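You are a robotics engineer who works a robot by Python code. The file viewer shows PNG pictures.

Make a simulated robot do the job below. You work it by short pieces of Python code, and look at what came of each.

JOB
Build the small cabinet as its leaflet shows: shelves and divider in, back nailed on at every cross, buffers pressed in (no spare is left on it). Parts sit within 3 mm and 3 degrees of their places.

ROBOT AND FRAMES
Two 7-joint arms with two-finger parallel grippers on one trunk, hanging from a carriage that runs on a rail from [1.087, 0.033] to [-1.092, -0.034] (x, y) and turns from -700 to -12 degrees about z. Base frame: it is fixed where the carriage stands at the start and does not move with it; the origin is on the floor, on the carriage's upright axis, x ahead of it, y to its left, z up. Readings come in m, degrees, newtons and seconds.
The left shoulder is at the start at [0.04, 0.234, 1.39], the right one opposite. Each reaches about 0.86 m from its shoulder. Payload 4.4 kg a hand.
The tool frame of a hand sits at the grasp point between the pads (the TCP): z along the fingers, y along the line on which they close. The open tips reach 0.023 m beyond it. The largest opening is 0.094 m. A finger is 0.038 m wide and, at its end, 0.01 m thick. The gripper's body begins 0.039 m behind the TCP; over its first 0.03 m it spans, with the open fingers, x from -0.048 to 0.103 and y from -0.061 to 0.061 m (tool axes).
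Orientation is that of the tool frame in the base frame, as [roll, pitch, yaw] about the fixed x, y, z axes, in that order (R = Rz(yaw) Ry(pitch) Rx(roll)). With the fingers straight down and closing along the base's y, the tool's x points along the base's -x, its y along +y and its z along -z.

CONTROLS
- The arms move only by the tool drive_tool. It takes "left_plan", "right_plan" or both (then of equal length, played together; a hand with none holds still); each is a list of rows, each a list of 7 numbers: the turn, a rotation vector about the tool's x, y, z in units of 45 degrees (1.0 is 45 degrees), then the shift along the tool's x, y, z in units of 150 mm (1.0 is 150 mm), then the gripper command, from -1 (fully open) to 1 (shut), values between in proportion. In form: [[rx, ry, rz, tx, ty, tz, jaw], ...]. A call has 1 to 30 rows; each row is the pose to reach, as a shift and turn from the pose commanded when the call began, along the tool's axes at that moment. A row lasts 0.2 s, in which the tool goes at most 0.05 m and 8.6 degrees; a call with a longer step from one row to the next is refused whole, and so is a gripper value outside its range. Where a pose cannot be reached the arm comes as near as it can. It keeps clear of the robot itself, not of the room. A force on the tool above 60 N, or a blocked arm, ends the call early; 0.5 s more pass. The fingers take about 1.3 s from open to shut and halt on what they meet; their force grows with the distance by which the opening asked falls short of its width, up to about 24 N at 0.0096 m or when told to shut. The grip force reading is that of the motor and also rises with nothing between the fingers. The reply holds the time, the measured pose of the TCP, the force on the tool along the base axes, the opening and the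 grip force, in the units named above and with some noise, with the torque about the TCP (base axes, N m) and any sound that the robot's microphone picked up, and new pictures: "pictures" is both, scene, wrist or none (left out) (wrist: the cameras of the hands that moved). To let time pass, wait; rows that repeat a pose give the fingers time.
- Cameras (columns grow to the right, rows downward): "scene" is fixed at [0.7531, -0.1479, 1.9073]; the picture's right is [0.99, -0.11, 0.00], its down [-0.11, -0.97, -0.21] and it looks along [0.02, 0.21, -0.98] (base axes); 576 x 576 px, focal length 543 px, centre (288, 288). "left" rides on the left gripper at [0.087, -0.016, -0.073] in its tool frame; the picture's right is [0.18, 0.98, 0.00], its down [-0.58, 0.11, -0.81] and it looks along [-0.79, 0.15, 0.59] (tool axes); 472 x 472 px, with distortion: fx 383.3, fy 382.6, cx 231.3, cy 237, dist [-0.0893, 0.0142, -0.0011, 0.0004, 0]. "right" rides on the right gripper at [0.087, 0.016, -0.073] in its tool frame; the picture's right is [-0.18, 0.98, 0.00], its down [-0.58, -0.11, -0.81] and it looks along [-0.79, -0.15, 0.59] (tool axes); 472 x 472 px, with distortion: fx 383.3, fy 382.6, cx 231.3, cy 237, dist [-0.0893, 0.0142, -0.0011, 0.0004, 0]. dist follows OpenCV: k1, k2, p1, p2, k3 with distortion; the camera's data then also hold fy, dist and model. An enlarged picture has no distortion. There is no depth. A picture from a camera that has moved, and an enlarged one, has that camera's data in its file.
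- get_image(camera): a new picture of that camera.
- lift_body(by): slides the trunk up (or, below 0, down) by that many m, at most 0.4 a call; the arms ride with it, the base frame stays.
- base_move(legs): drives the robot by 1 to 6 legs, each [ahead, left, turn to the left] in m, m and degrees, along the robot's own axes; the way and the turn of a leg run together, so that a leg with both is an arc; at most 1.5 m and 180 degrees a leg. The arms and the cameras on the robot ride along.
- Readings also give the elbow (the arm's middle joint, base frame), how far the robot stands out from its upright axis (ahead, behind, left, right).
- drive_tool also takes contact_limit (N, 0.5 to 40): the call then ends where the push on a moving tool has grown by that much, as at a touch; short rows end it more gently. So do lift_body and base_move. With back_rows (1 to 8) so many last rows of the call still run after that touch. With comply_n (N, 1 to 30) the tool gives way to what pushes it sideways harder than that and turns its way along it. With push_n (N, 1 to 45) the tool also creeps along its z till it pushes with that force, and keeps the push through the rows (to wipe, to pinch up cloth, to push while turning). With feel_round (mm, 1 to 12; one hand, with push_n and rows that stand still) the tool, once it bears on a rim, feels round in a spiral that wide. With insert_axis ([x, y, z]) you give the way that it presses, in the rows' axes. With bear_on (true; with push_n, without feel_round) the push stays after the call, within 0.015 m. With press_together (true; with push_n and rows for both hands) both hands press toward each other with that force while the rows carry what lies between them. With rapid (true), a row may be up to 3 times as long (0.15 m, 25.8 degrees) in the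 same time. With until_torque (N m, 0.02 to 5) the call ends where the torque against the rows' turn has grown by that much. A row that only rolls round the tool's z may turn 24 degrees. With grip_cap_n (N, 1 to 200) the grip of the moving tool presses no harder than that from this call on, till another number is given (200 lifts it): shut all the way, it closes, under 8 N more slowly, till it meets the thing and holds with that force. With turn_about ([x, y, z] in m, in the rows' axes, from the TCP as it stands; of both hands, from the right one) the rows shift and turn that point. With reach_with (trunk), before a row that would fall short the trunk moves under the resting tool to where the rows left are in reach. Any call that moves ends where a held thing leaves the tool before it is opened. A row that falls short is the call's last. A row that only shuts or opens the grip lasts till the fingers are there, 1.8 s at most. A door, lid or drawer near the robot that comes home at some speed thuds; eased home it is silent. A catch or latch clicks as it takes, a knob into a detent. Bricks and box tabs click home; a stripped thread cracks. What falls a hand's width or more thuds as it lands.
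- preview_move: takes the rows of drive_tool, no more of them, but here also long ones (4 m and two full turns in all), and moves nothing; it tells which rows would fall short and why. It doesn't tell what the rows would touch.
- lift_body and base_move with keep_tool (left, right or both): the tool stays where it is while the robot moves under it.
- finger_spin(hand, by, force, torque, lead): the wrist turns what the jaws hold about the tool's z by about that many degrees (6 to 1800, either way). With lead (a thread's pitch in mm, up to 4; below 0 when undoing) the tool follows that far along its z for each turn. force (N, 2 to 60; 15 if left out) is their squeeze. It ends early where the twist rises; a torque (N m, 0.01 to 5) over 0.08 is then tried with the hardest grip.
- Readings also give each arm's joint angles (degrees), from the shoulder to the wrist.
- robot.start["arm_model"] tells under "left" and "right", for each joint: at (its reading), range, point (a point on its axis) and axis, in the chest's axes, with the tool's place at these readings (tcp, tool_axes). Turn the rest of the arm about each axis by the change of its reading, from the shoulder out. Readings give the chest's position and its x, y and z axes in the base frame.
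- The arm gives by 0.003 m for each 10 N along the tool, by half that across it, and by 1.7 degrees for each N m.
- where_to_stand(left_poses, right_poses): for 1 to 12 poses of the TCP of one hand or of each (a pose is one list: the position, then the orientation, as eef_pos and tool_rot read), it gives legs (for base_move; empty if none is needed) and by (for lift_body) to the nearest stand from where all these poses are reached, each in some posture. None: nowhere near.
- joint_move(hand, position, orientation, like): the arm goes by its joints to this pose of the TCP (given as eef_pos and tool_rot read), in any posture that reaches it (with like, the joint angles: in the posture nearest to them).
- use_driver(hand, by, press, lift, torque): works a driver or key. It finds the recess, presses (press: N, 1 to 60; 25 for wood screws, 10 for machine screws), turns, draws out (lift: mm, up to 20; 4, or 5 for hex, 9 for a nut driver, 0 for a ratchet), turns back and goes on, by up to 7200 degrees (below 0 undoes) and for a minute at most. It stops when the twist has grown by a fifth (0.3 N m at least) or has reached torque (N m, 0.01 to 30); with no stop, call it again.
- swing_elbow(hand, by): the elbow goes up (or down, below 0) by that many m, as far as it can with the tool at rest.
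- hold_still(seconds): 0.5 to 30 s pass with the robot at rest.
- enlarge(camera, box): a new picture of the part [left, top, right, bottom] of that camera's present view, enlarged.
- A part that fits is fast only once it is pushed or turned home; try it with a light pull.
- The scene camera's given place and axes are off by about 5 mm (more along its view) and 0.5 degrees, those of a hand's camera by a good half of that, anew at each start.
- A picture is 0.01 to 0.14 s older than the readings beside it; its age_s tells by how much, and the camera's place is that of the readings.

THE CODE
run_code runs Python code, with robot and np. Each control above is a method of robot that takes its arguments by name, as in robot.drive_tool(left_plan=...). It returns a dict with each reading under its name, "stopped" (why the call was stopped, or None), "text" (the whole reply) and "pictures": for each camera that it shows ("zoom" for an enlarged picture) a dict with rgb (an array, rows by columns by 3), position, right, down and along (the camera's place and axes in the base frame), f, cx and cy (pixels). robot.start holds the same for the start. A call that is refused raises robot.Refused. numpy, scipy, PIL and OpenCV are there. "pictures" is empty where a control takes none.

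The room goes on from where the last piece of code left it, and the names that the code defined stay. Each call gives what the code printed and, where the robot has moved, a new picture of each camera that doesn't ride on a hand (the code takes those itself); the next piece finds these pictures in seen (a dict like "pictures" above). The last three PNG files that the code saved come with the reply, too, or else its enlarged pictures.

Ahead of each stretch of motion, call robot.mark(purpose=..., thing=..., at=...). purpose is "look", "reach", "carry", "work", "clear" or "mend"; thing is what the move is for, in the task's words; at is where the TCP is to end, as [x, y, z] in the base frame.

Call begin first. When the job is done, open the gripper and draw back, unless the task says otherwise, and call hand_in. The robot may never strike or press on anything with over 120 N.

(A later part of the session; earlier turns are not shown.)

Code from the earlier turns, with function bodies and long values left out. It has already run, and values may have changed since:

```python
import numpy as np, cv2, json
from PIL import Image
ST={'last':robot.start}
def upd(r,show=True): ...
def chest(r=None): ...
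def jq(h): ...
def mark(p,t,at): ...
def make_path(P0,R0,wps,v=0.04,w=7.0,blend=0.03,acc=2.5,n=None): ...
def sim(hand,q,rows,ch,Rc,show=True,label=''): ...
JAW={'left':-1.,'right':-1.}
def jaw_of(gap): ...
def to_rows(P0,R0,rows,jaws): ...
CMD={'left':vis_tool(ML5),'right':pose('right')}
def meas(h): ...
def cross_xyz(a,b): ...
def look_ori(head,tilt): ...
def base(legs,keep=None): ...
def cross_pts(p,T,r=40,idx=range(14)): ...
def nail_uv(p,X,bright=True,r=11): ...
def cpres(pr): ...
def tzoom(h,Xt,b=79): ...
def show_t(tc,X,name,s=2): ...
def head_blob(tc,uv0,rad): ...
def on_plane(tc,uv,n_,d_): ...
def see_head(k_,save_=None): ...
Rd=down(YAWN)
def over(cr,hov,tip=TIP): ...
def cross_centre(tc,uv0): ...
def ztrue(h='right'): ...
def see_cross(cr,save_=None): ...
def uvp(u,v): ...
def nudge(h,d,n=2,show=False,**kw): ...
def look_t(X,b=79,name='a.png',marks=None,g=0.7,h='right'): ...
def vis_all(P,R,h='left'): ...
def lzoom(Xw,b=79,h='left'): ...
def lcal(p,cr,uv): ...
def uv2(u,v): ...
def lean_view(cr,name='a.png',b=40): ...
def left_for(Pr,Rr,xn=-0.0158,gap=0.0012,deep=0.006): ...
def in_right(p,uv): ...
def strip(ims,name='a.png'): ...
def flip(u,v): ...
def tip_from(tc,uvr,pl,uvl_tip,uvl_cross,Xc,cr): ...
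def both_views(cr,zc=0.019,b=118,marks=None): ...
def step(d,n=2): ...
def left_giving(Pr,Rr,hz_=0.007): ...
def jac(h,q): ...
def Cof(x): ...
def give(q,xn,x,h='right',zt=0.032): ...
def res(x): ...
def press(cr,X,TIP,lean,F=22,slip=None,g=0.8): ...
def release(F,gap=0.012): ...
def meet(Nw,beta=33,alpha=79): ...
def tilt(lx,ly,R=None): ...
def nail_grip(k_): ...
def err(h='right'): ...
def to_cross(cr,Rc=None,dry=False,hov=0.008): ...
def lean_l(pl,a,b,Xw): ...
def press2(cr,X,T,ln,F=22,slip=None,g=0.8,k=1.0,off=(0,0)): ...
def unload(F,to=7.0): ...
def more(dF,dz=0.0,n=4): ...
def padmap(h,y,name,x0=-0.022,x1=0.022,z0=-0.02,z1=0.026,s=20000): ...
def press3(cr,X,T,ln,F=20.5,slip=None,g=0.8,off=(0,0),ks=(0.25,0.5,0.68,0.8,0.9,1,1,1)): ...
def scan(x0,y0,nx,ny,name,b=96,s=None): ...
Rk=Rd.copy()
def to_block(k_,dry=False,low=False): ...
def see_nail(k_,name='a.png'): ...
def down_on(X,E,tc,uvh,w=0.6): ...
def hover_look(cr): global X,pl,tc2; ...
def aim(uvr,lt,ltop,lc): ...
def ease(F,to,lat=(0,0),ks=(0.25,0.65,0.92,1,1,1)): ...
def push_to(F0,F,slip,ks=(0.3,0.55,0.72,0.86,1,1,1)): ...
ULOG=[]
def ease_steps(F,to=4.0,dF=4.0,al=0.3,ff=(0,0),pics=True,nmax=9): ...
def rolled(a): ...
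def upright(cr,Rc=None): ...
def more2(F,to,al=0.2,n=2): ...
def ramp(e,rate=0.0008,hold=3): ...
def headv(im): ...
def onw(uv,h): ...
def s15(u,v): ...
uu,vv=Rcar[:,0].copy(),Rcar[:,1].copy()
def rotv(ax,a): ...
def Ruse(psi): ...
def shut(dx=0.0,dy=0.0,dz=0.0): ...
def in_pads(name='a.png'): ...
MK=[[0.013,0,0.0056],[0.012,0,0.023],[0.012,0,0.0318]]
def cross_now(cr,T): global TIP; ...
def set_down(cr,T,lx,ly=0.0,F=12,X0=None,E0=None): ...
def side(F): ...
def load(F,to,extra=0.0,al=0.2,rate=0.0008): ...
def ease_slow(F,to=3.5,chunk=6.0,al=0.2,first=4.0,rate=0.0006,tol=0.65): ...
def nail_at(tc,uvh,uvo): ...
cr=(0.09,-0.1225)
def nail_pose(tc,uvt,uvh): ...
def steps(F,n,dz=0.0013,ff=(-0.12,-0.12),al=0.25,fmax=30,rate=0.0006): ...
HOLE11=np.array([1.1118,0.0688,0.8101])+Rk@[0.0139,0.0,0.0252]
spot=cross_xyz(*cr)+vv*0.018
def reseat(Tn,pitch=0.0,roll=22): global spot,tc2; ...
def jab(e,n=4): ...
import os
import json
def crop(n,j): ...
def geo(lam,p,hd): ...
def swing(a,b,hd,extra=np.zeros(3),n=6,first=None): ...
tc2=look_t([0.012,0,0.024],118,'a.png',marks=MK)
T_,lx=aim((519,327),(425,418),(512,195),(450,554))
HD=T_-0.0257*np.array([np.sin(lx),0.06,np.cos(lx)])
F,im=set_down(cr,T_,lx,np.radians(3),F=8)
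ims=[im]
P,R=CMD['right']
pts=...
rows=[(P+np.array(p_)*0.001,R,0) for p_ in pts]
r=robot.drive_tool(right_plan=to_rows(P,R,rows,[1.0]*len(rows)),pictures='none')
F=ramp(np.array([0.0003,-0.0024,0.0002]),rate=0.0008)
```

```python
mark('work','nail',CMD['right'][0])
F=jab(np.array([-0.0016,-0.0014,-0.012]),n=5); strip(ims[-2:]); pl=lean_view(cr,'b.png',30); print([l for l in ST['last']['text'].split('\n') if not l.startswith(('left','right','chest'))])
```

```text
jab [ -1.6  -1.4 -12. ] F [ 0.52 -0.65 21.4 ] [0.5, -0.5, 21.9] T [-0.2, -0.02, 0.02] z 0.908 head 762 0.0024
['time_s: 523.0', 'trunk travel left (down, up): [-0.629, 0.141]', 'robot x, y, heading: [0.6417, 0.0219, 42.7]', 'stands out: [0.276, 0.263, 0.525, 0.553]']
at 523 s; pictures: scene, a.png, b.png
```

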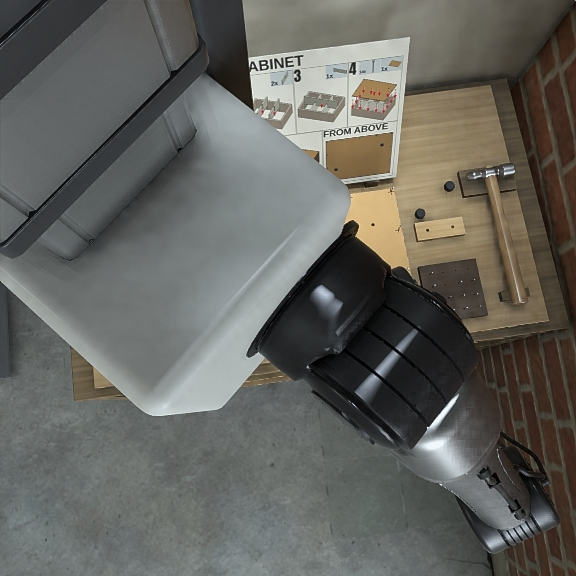

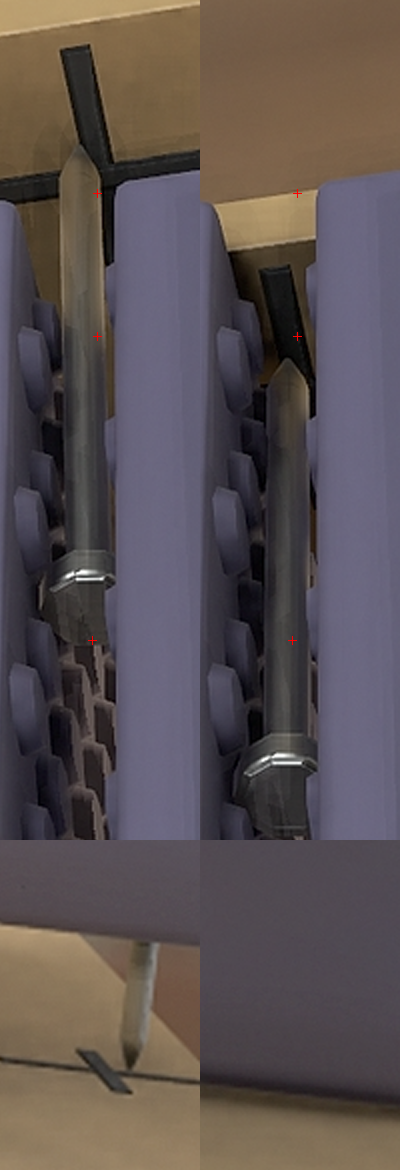

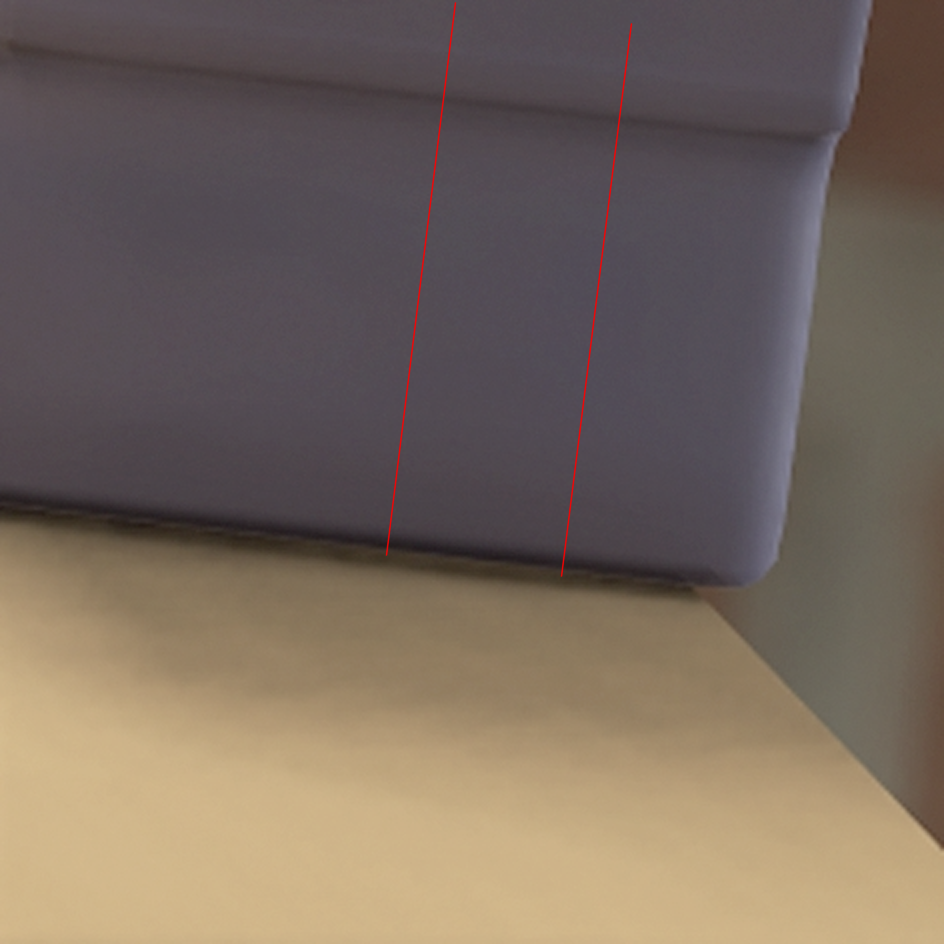

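```python
P,R=CMD['right']; e=np.array([0.0004,0.0005,0.003])
CMD['right']=(P,R)
def reseat(Tn,pitch=0.0,roll=22):
    global spot,tc2
    Pm=np.mean([x[0] for x in meas('right')],0); P,R=CMD['right']
    R27=rotv(vv,roll)@rotv(uu,pitch)@Rd; spot=cross_xyz(*cr)+np.array([0,1,0])*0.018*(-np.sign(cr[1]) if abs(cr[1])>0.1 else 0)+uu*0.018*(-np.sign(cr[0]) if abs(cr[0])>0.17 else 0)
    P27=spot-R27@Tn; mark('mend','nail',P27)
    rows=[((P+Pm)/2+[0,0,0.001],R,0),(Pm+[0,0,0.004],R,0)]+make_path(Pm+[0,0,0.004],R,[(Pm+[0,0.002,0.013],R),(P27+[0,0,0.005],R27),(P27,R27)],0.02,7,0.004)+[(P27,R27,0)]
    r=robot.drive_tool(right_plan=to_rows(P,R,rows,[1.0]*len(rows)),pictures='none'); upd(r,False); CMD['right']=rows[-1][:2]
    E=err(); print('err',(E*1000).round(1),'height error',round((R27@E)[2]*1000,1),r['right_contact_force'],r['stopped'])
    if abs((R27@E)[2])>0.002: return
    r=robot.drive_tool(right_plan=[[0,0,0,0,0,0,jaw_of(0.0050)]],pictures='none'); upd(r,False); JAW['right']=jaw_of(0.0050)
    tc2=look_t([0.012,0,0.024],118,'a.png',marks=MK); p=lzoom(spot+[0,0,0.008],40); Image.fromarray(p['rgb'][::-1,::-1]).save('b.png')
reseat(np.array([0.0102,-0.001,0.0346]),-5.0,22)
```

```text
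err [ 1.1 -0.3  0.6] height error -0.6 [0.6, 0.0, 0.5] None
at 526 s; pictures: scene, a.png, b.png
```

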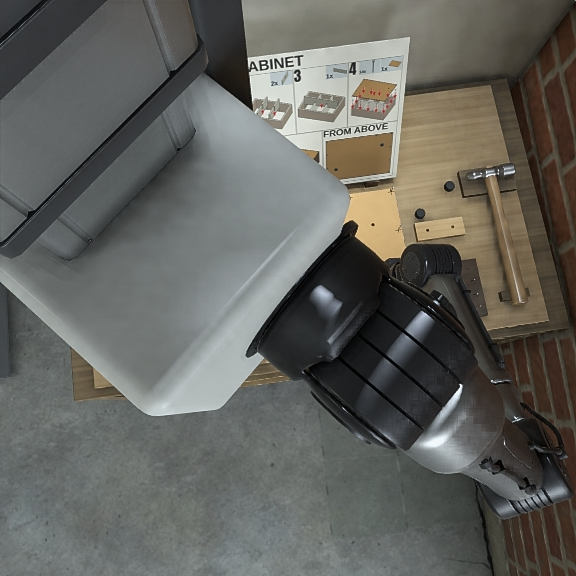

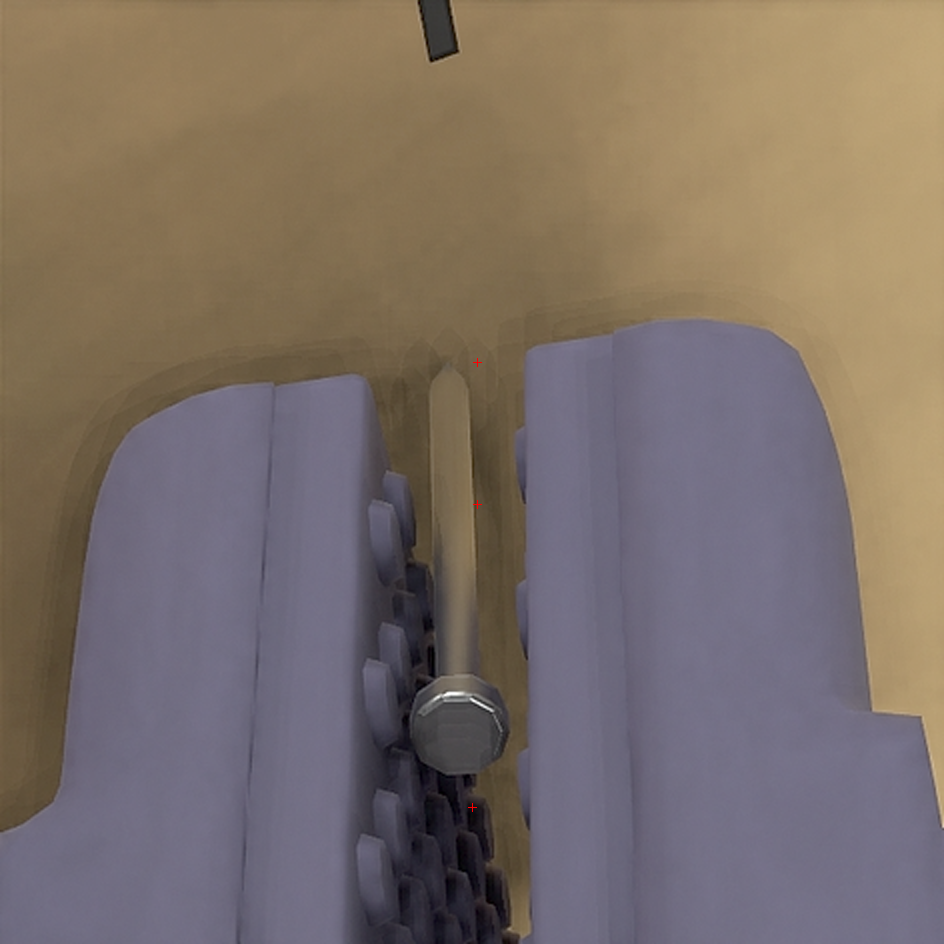

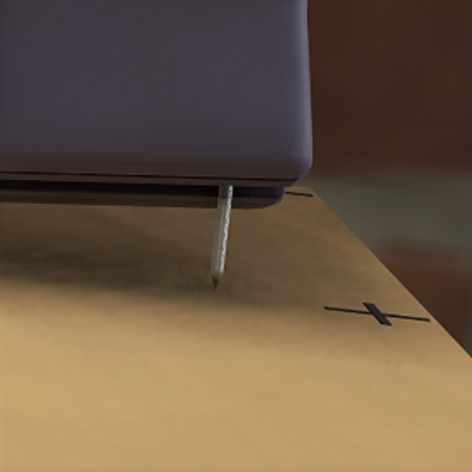

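```python
nail_pose(tc2,(448,357),(459,736))
r=robot.drive_tool(right_plan=[[0,0,0,0,0,0,1]]*2,pictures='none'); upd(r,False); JAW['right']=1.0; print(r['right_finger_gap'])
P,R=CMD['right']; Tn=np.array([0.0104,-0.0005,0.0342]); SP=HOLE11+[0,0.007,0]; SP[2]=0.7846; Pe=SP-Rk@Tn
mark('mend','nail',Pe)
wps=[(np.r_[P[:2],0.957],R),(np.array([max(Pe[0]-0.015,1.09),Pe[1],0.952]),Rk),(Pe+[0,0,0.04],Rk),(Pe+[0,0,0.006],Rk)]
rows=make_path(P,R,wps,0.04,7,0.018)+[(Pe+[0,0,0.002],Rk,0),(Pe,Rk,0),(Pe+[-0.0003,0.0006,-0.002],Rk,0),(Pe+[-0.0006,0.0022,-0.0036],Rk,0)]+[(Pe+[-0.0008,0.003,-0.0042],Rk,0)]*4
sim('right',jq('right'),rows,*chest(),label='sim')
r=robot.drive_tool(right_plan=to_rows(P,R,rows,[1.0]*len(rows)),pictures='none'); upd(r,False); CMD['right']=rows[-1][:2]
F=np.array(r['right_mean force']); ims=[both_views(cr,marks=MK)]; print(F,r['right_eef_pos'],headv(ims[-1]),r['stopped']); strip(ims)
```

```text
tip [10.4 -1.5 34.6] head [13.6 -0.4  8.6]
tip [10.9 -1.4 33.9] head [14.2 -0.2  8. ]
tip [11.4 -1.3 33.3] head [14.8 -0.1  7.3]
0.0022
sim 19 rows q [ 18.  31. -59.  66.  39. -56. -15.] elb [ 1.033 -0.17   1.179] err 0.0 0.0 margin 35.0 j 4 {'carcass': (0.041, 'body')}
[ 0.07  0.3  14.78] [1.1138, 0.0757, 0.8187] 552 None
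at 531 s; pictures: scene, a.png
```

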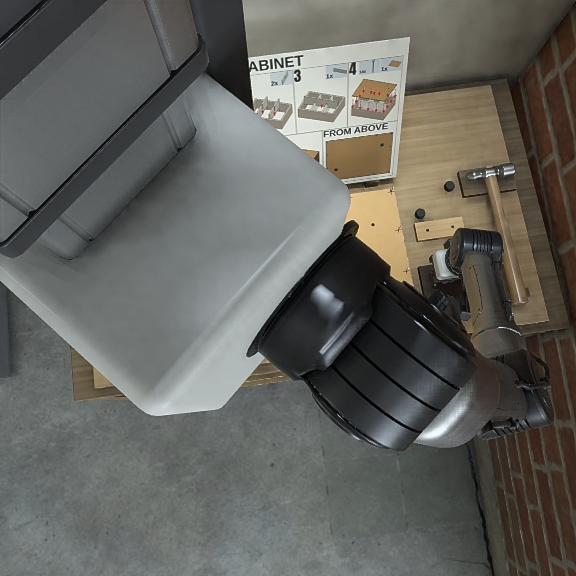

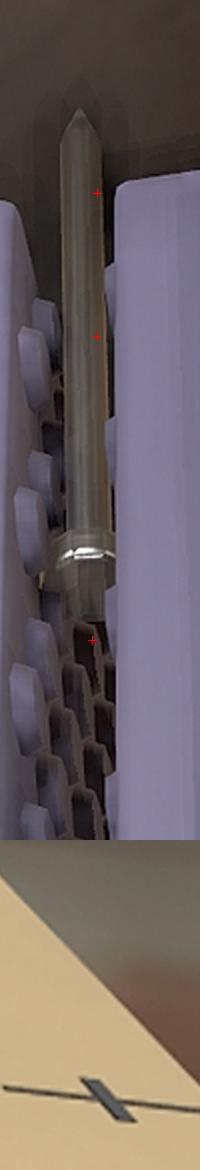

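```python
for i in range(9):
    if F[2]>21 or headv(ims[-1])>625: break
    F=ramp(np.r_[0.15*F[:2]*0.001,-0.0006],rate=0.0006,hold=2)
strip([x[:840] for x in ims])
```

```text
[ 0.01  0.04 -0.6 ] F [-0.03 -0.23 13.79] T [-0.22, 0.0, 0.01] z 0.8187 head 552 
[-0.   -0.03 -0.6 ] F [ 0.09 -0.27 13.72] T [-0.17, 0.02, 0.0] z 0.8187 head 552 
[ 0.01 -0.04 -0.6 ] F [ 0.29  1.15 14.78] T [-0.22, 0.01, -0.01] z 0.8184 head 568 
[ 0.04  0.17 -0.6 ] F [ 0.06  2.01 14.85] T [-0.19, -0.03, 0.0] z 0.8184 head 568 
[ 0.01  0.3  -0.6 ] F [-0.41  1.45 15.86] T [-0.2, 0.01, 0.01] z 0.8178 head 587 
[-0.06  0.22 -0.6 ] F [-0.07  1.37 15.88] T [-0.19, 0.0, 0.02] z 0.817 head 605 
[-0.01  0.21 -0.6 ] F [-0.33  2.64 14.97] T [-0.17, 0.01, 0.01] z 0.8163 head 629
at 537 s; pictures: scene, a.png
```

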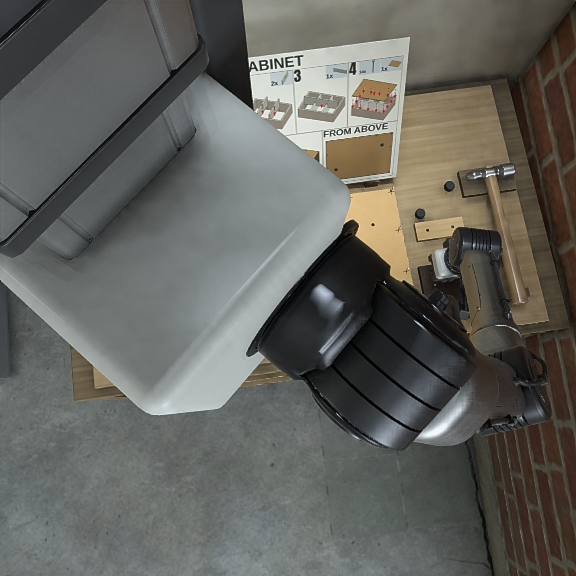

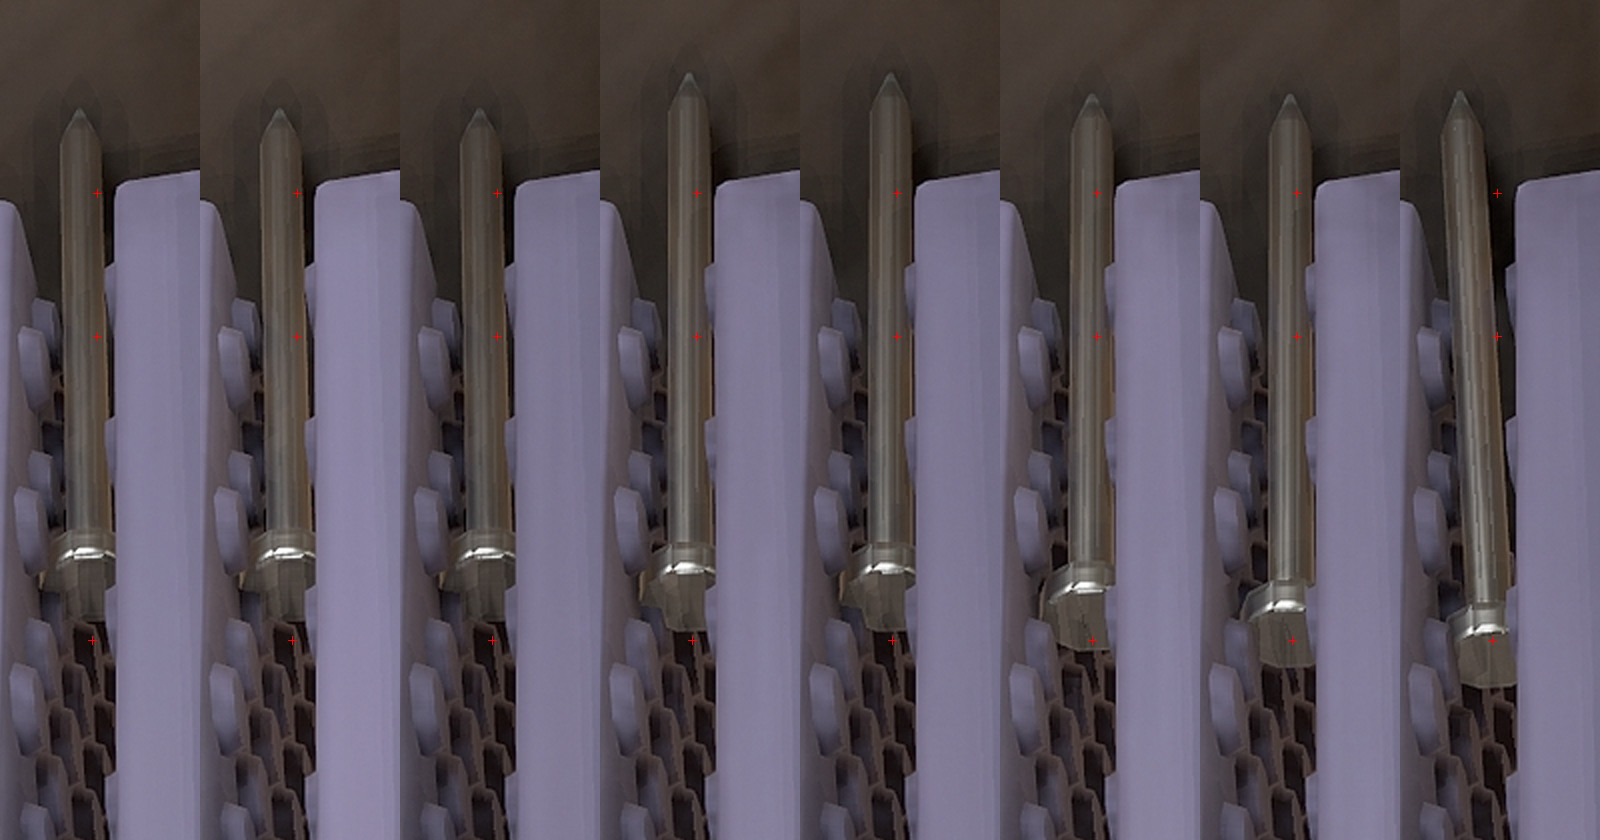

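```python
ims=[ims[-1]]
F=ramp(np.array([0.0,-0.0030,0.0]),rate=0.0008,hold=2)
for i in range(5):
    if F[2]>21 or headv(ims[-1])>670: break
    F=ramp(np.r_[0.0,-0.0001,-0.0006],rate=0.0006,hold=2)
strip([x[:840] for x in ims])
```

```text
[ 0. -3.  0.] F [-0.33  2.02 12.21] T [-0.11, -0.01, 0.05] z 0.8156 head 636 
[ 0.  -0.1 -0.6] F [-0.2   1.74 14.7 ] T [-0.17, -0.02, 0.0] z 0.8154 head 642 
[ 0.  -0.1 -0.6] F [-0.29  1.82 15.18] T [-0.14, 0.01, 0.0] z 0.8153 head 643 
[ 0.  -0.1 -0.6] F [-0.24  0.75 14.79] T [-0.18, -0.03, 0.0] z 0.8153 head 642 
[ 0.  -0.1 -0.6] F [-0.71  0.49 15.93] T [-0.19, -0.03, -0.02] z 0.814 head 662 
[ 0.  -0.1 -0.6] F [-0.03  0.35 15.87] T [-0.18, -0.02, -0.01] z 0.8122 head 690
at 543 s; pictures: scene, a.png
```

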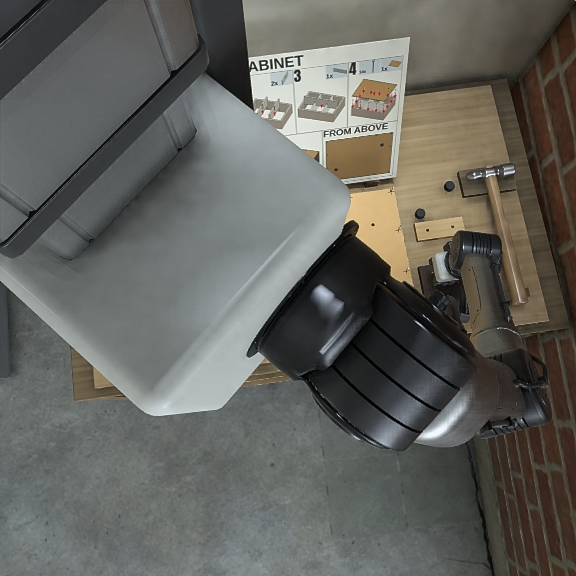

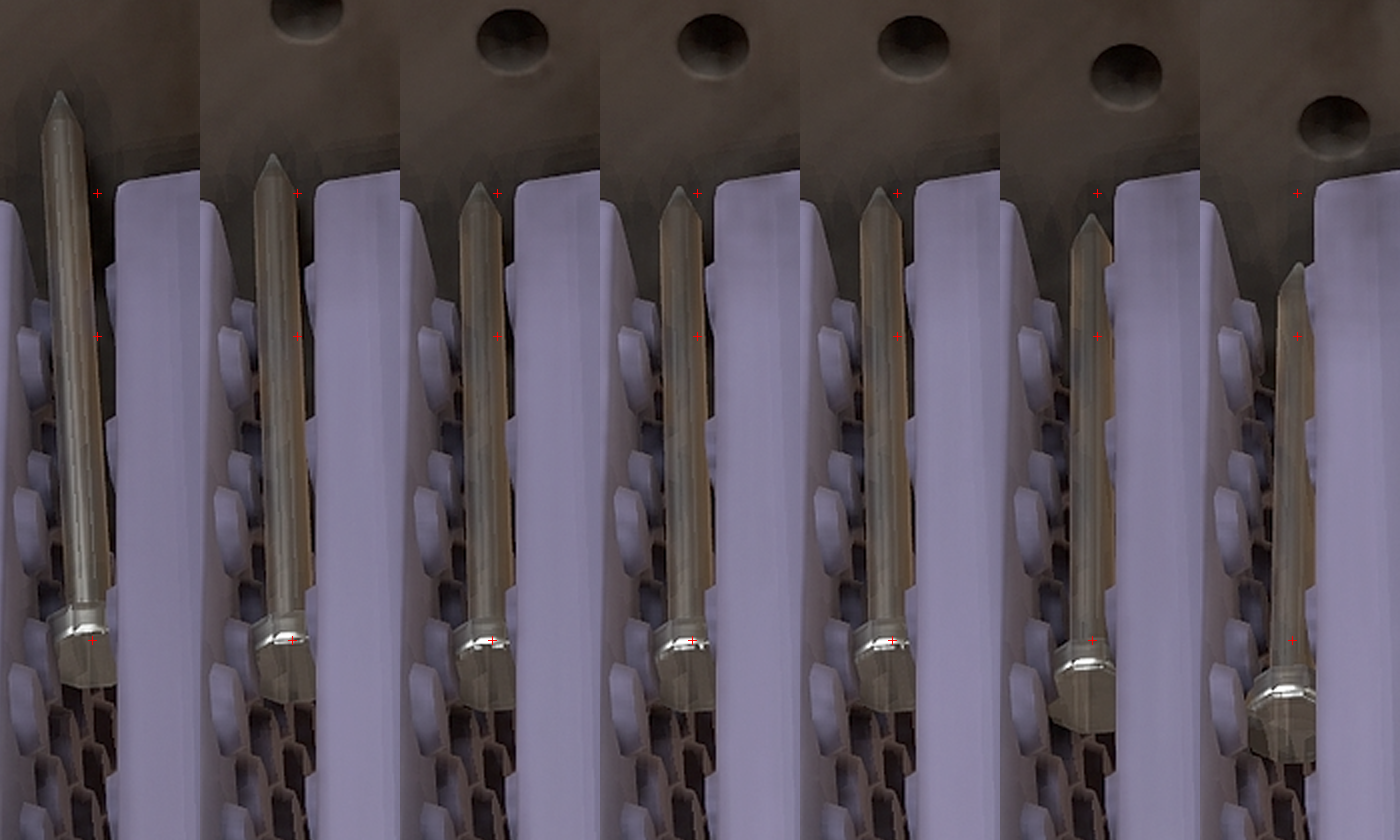

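```python
ps=sorted(os.listdir('pics')); zs=sorted([p for p in ps if p.endswith('zoom.json')],key=lambda s:int(s.split('_')[0]))
ZJ=[(int(p.split('_')[0]),json.load(open('pics/'+p))) for p in zs]
BV=[(n,j) for n,j in ZJ if (round(j['f']),round(j['cx']),round(j['cy']))==(1501,233,605)]
print([n for n,j in BV][70:])
def big(n):
    a=np.array(Image.open(f'pics/{n:03d}_zoom.png').convert('RGB')); a=np.clip((a/255.)**0.8*255,0,255).astype(np.uint8)
    return cv2.resize(a,None,fx=2,fy=2,interpolation=cv2.INTER_CUBIC)[80:920,380:580]
def tile(n):
    a=big(n); hv=headv(a); b=np.clip((a[hv-90:hv+80,30:130]/255.)**0.7*255,0,255).astype(np.uint8); b=cv2.resize(b,None,fx=2.5,fy=2.5,interpolation=cv2.INTER_CUBIC)
    for u in range(60,91,10): cv2.line(b,(int((u-30+.5)*2.5),95),(int((u-30+.5)*2.5),110),(255,0,0),1)
    cv2.putText(b,f'{n} {hv}',(2,16),0,0.6,(255,255,0),2); return b
good=[929,1063,1151,1225,1466,1554,1633]
later=[n for n,j in BV if n>1690]
for n in later: print(n,headv(big(n)),end=' | ')
Image.fromarray(np.hstack([tile(n) for n in good])).save('a.png')
```

```text
[1703, 1708, 1783, 1790, 1797, 1802, 1808, 1839, 1846, 1853, 1884, 1888, 1895, 1902, 1934, 1941, 1948, 1952, 1956, 1960, 1964, 1968, 1972, 1976, 2012, 2016, 2023, 2030, 2037, 2054, 2059, 2063, 2067, 2071, 2075, 2079, 2083, 2088, 2092, 2096, 2100, 2104, 2108]
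1691 586 | 1698 623 | 1703 623 | 1708 666 | 1783 504 | 1790 526 | 1797 584 | 1802 622 | 1808 741 | 1839 524 | 1846 590 | 1853 599 | 1884 565 | 1888 567 | 1895 565 | 1902 566 | 1934 579 | 1941 658 | 1948 687 | 1952 693 | 1956 705 | 1960 728 | 1964 734 | 1968 740 | 1972 740 | 1976 748 | 2012 430 | 2016 442 | 2023 568 | 2030 573 | 2037 762 | 2054 552 | 2059 552 | 2063 552 | 2067 568 | 2071 568 | 2075 587 | 2079 605 | 2083 629 | 2088 636 | 2092 641 | 2096 642 | 2100 642 | 2104 662 | 2108 690 |
at 543 s; pictures: a.png
```

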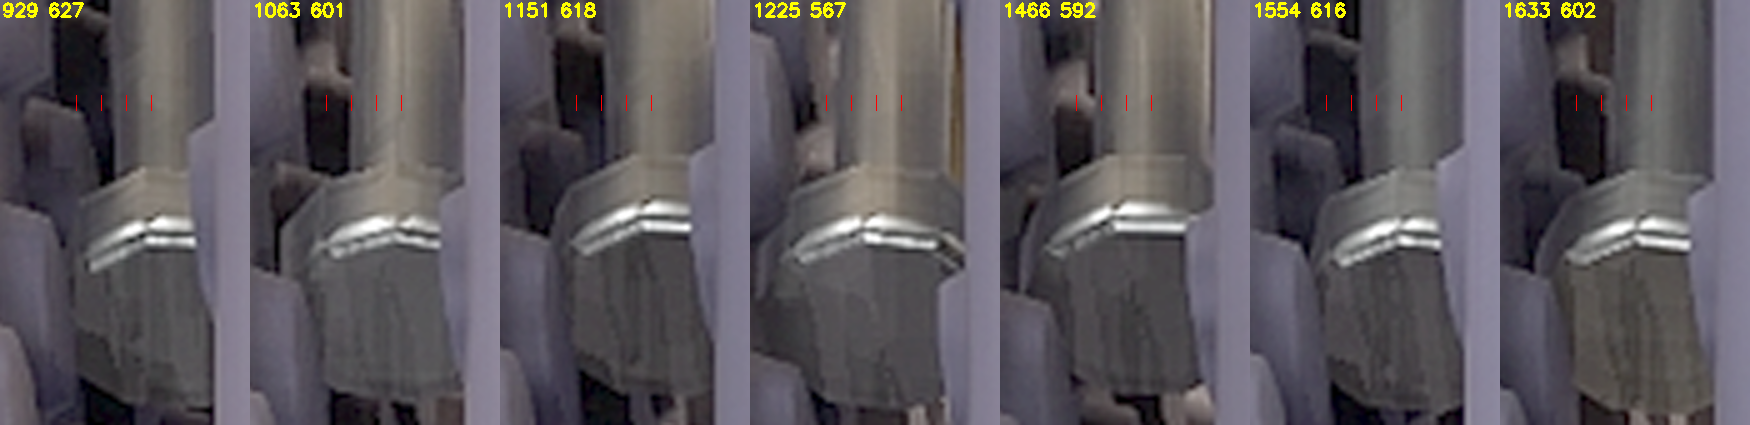

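```python
bad=[1703,1797,1839,1934,2030,2075,2108]
bad2=[1106,1340,1244,1298,1456,1628,1638]
Image.fromarray(np.vstack([np.hstack([tile(n) for n in L]) for L in (bad,bad2)])).save('a.png')
```

```text
at 543 s; pictures: a.png
```

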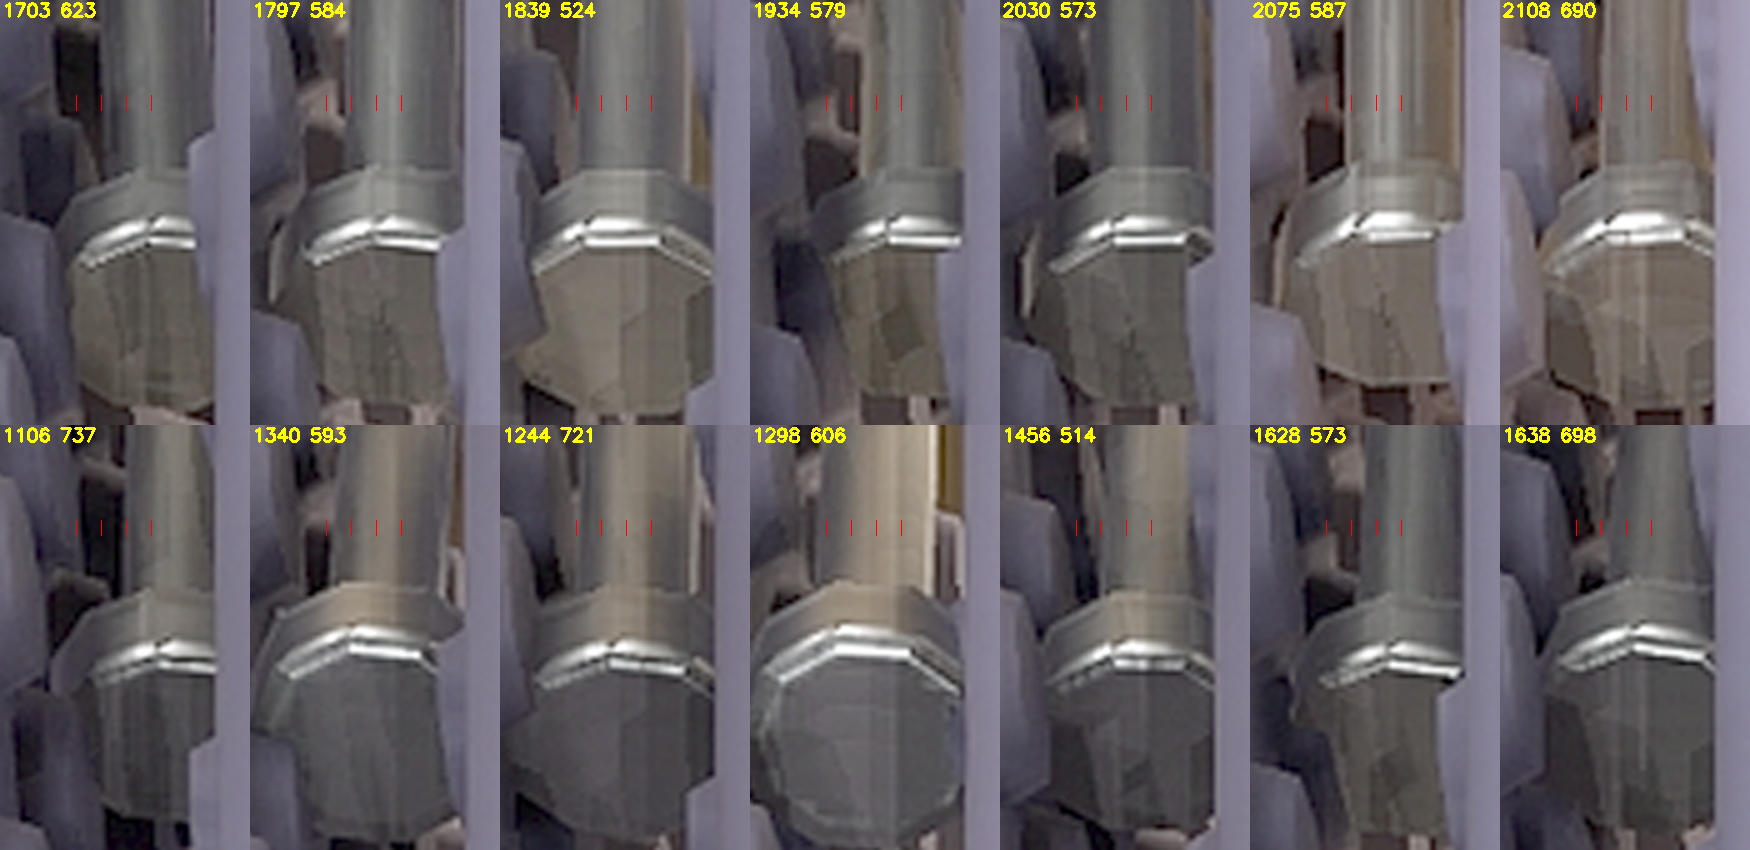

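```python
Pm=np.mean([x[0] for x in meas('right')],0); P,R=CMD['right']
R27=rotv(vv,22)@rotv(uu,-1.5)@Rd; Tn=np.array([0.0117,-0.001,0.0346]); spot=cross_xyz(*cr)+vv*0.018; P27=spot-R27@Tn
mark('mend','nail',P27); P0=Pm+[0,0,0.006]
rows=[((P+Pm)/2+[0,0,0.002],R,0),(P0,R,0)]+make_path(P0,R,[(Pm+[0,0,0.035],R),(np.r_[Pm[:2]-[0.004,0],0.962],R),(np.r_[P27[:2]+[0.01,0],0.965],R27),(P27+[0,0,0.002],R27)],0.038,7,0.018)+[(P27,R27,0)]*2
r=robot.drive_tool(right_plan=to_rows(P,R,rows,[1.0]*len(rows)),pictures='none'); upd(r,False); CMD['right']=rows[-1][:2]
E=err(); h=(R27@E)[2]; print('err',(E*1000).round(1),'height error',round(h*1000,1),r['right_contact_force'],r['stopped'])
assert abs(h)<0.0016
r=robot.drive_tool(right_plan=[[0,0,0,0,0,0,jaw_of(0.0050)]],pictures='none'); upd(r,False); JAW['right']=jaw_of(0.0050)
tc2=look_t([0.012,0,0.024],118,'a.png',marks=MK)
```

```text
err [ 0.6 -0.5  0.3] height error -0.5 [-0.2, -0.4, -0.2] None
at 547 s; pictures: scene, a.png
```

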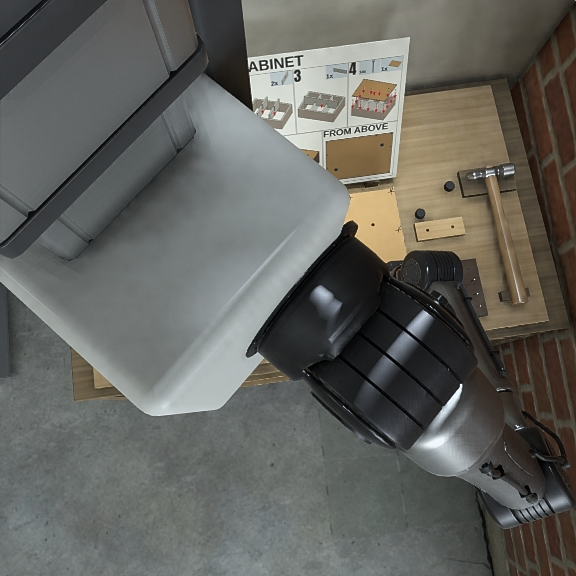

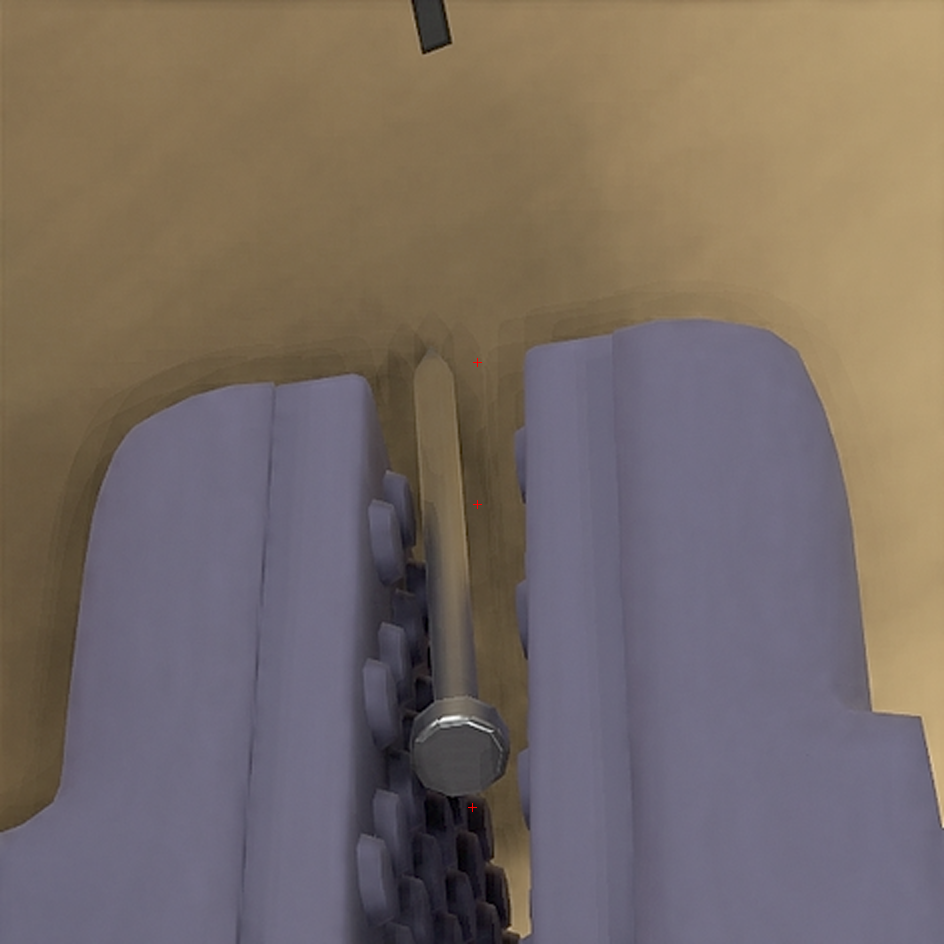

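```python
nail_pose(tc2,(432,341),(460,759))
r=robot.drive_tool(right_plan=[[0,0,0,0,0,0,1]]*2,pictures='none'); upd(r,False); JAW['right']=1.0; print(r['right_finger_gap'])
TIP=np.array([0.0120,-0.0005,0.0338]); upright(cr); hover_look(cr)
```

```text
tip [11.5 -2.  34.4] head [12.8 -0.5  8.2]
tip [12.  -1.9 33.7] head [13.5 -0.3  7.6]
tip [12.5 -1.8 33. ] head [14.1 -0.2  6.9]
0.0022
err [1.5 0.2 0.7] 0.0022
cross in tool [11.7  0.5 40.2] expected [12.  -1.2 40.2] score 0.8
at 549 s; pictures: scene, b.png, a.png
```

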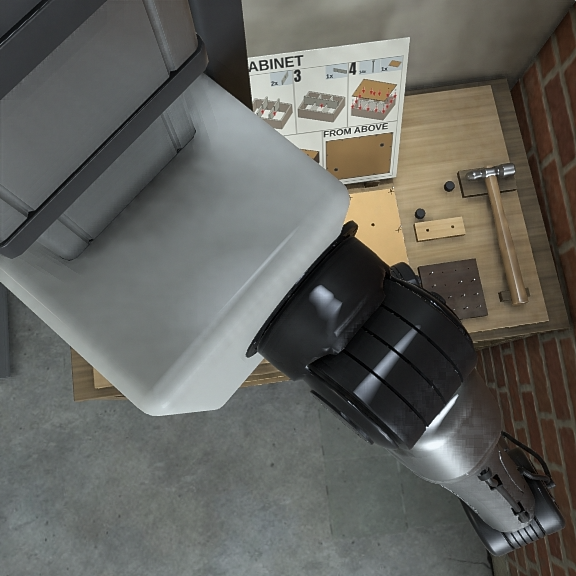

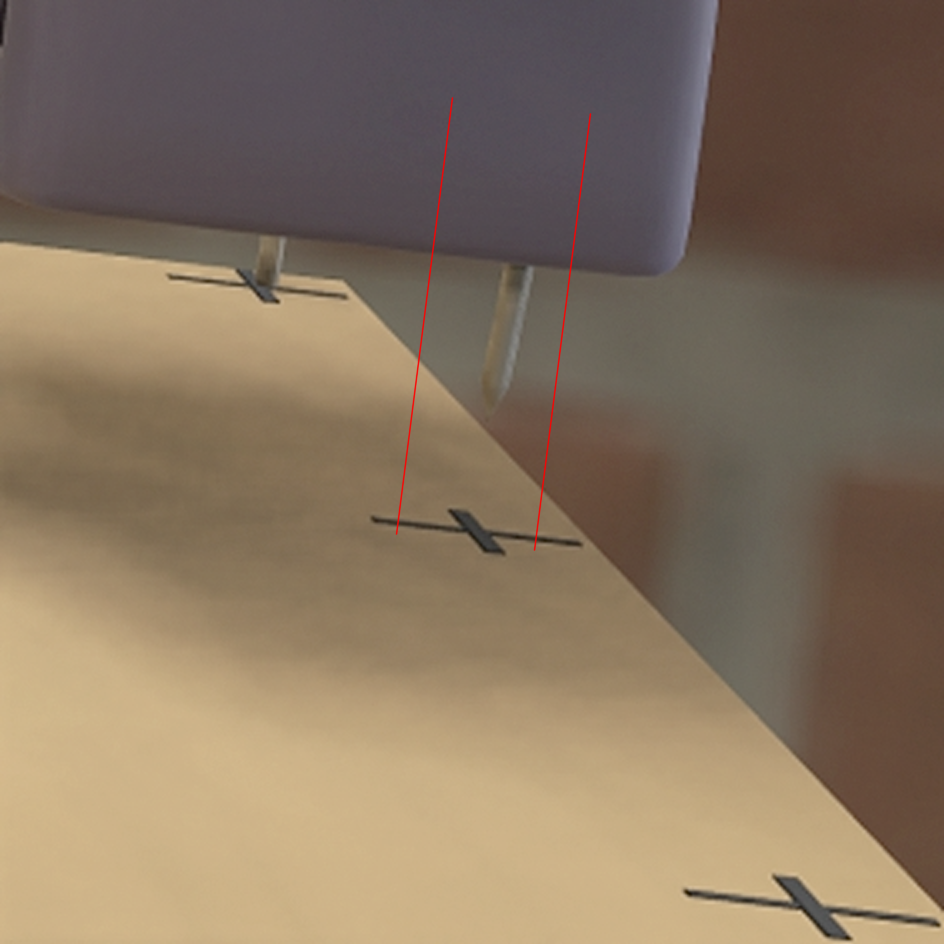

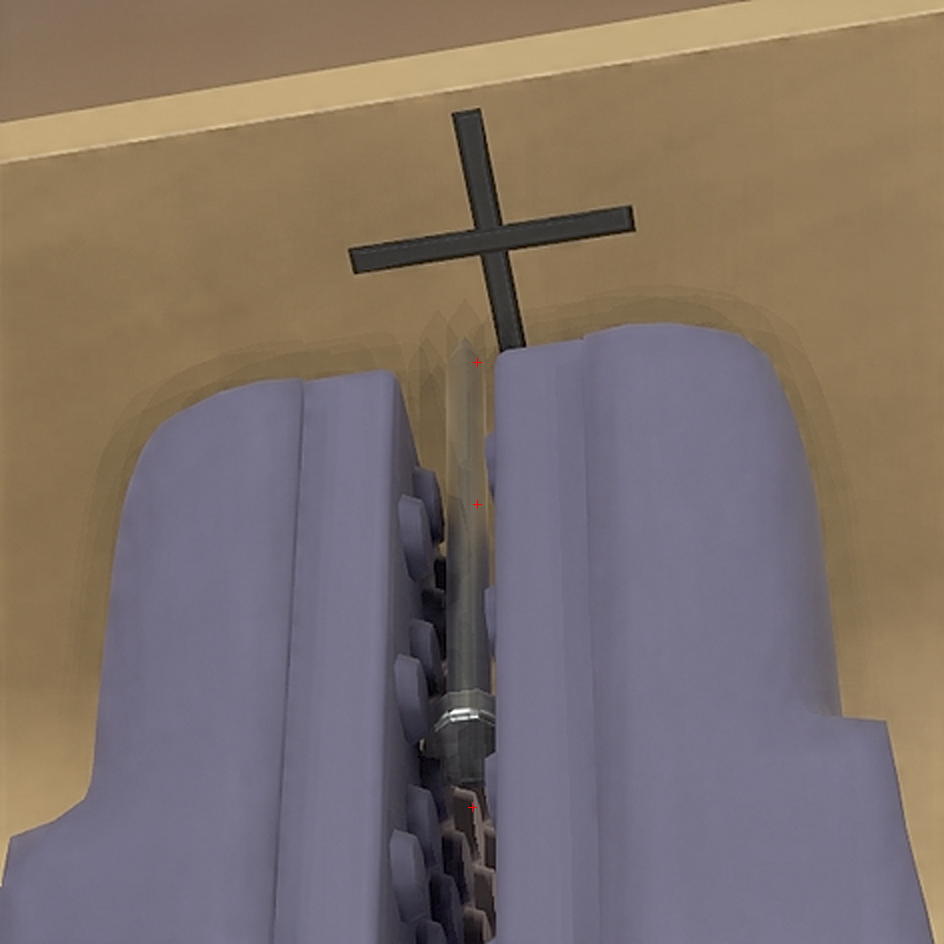

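```python
T_,lx=aim((464,336),(488,416),(517,266),(476,531))
print('head',((T_-0.0262*np.array([np.sin(lx),0,np.cos(lx)]))*1000).round(1))
F,im=set_down(cr,T_,lx-np.radians(2.5),np.radians(-0.5),F=12); ims=[im]; strip(ims); pl=lean_view(cr,'b.png',30)
```

```text
tip [11.84 -0.59 33.66] cross [11.69  0.52 40.24] lean -3.5
head [13.5 -0.6  7.5]
near: cross-tip [-0.1  0.1  4.2] err [ 0.6  0.1 -1.3] 0.78 [-0.3, 0.6, -0.2]
down F [-0.29 -1.62 11.74] gv [0.05 0.07 0.34] head 552
at 552 s; pictures: scene, a.png, b.png
```

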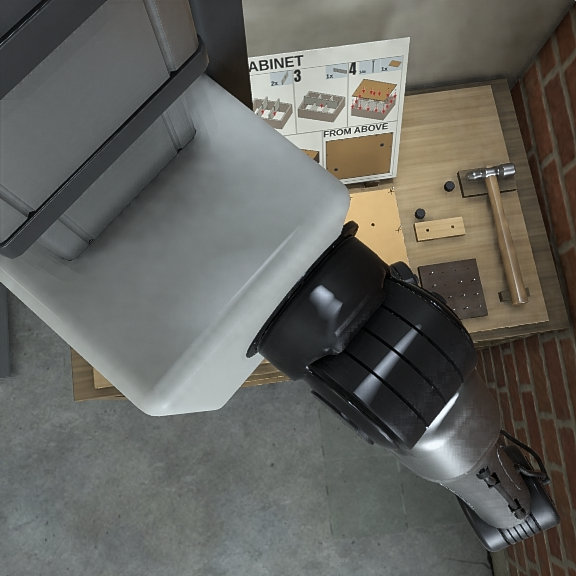

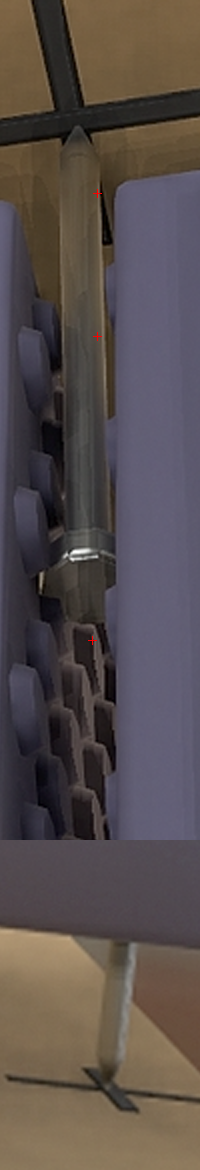

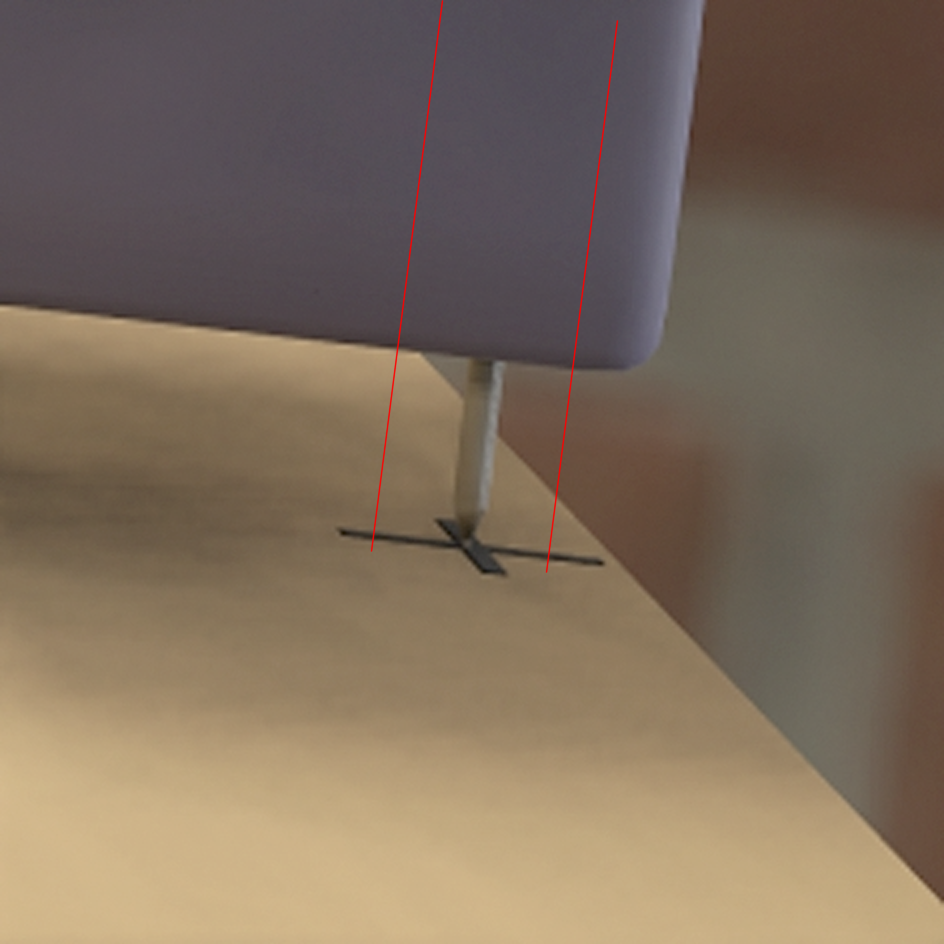

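```python
def glide(dz,lat=(0,0),rate=0.001,nlat=2,ff=(0,0),hold=3):
    P,R=CMD['right']; n=int(round(dz/rate)); rows=[]
    for i in list(range(1,n+1))+[n]*hold: rows.append((P+np.r_[np.array(lat)*min(1,i/nlat)+np.array(ff)*i/n,-dz*i/n],R,0))
    r=robot.drive_tool(right_plan=to_rows(P,R,rows,[1.0]*len(rows)),pictures='none'); upd(r,False); CMD['right']=rows[-1][:2]
    F=np.array(r['right_mean force']); ims.append(both_views(cr,marks=MK)); ULOG.append((cr,rows[-1][0]-P,F,'glide'))
    print('glide F',F,'z',r['right_eef_pos'][2],'head',headv(ims[-1])); return F
F=glide(0.0054,(-0.0002,-0.0009),rate=0.0009); strip(ims); pl=lean_view(cr,'b.png',30)
```

```text
glide F [-1.01  0.99 16.91] z 0.9142 head 642
at 554 s; pictures: scene, a.png, b.png
```

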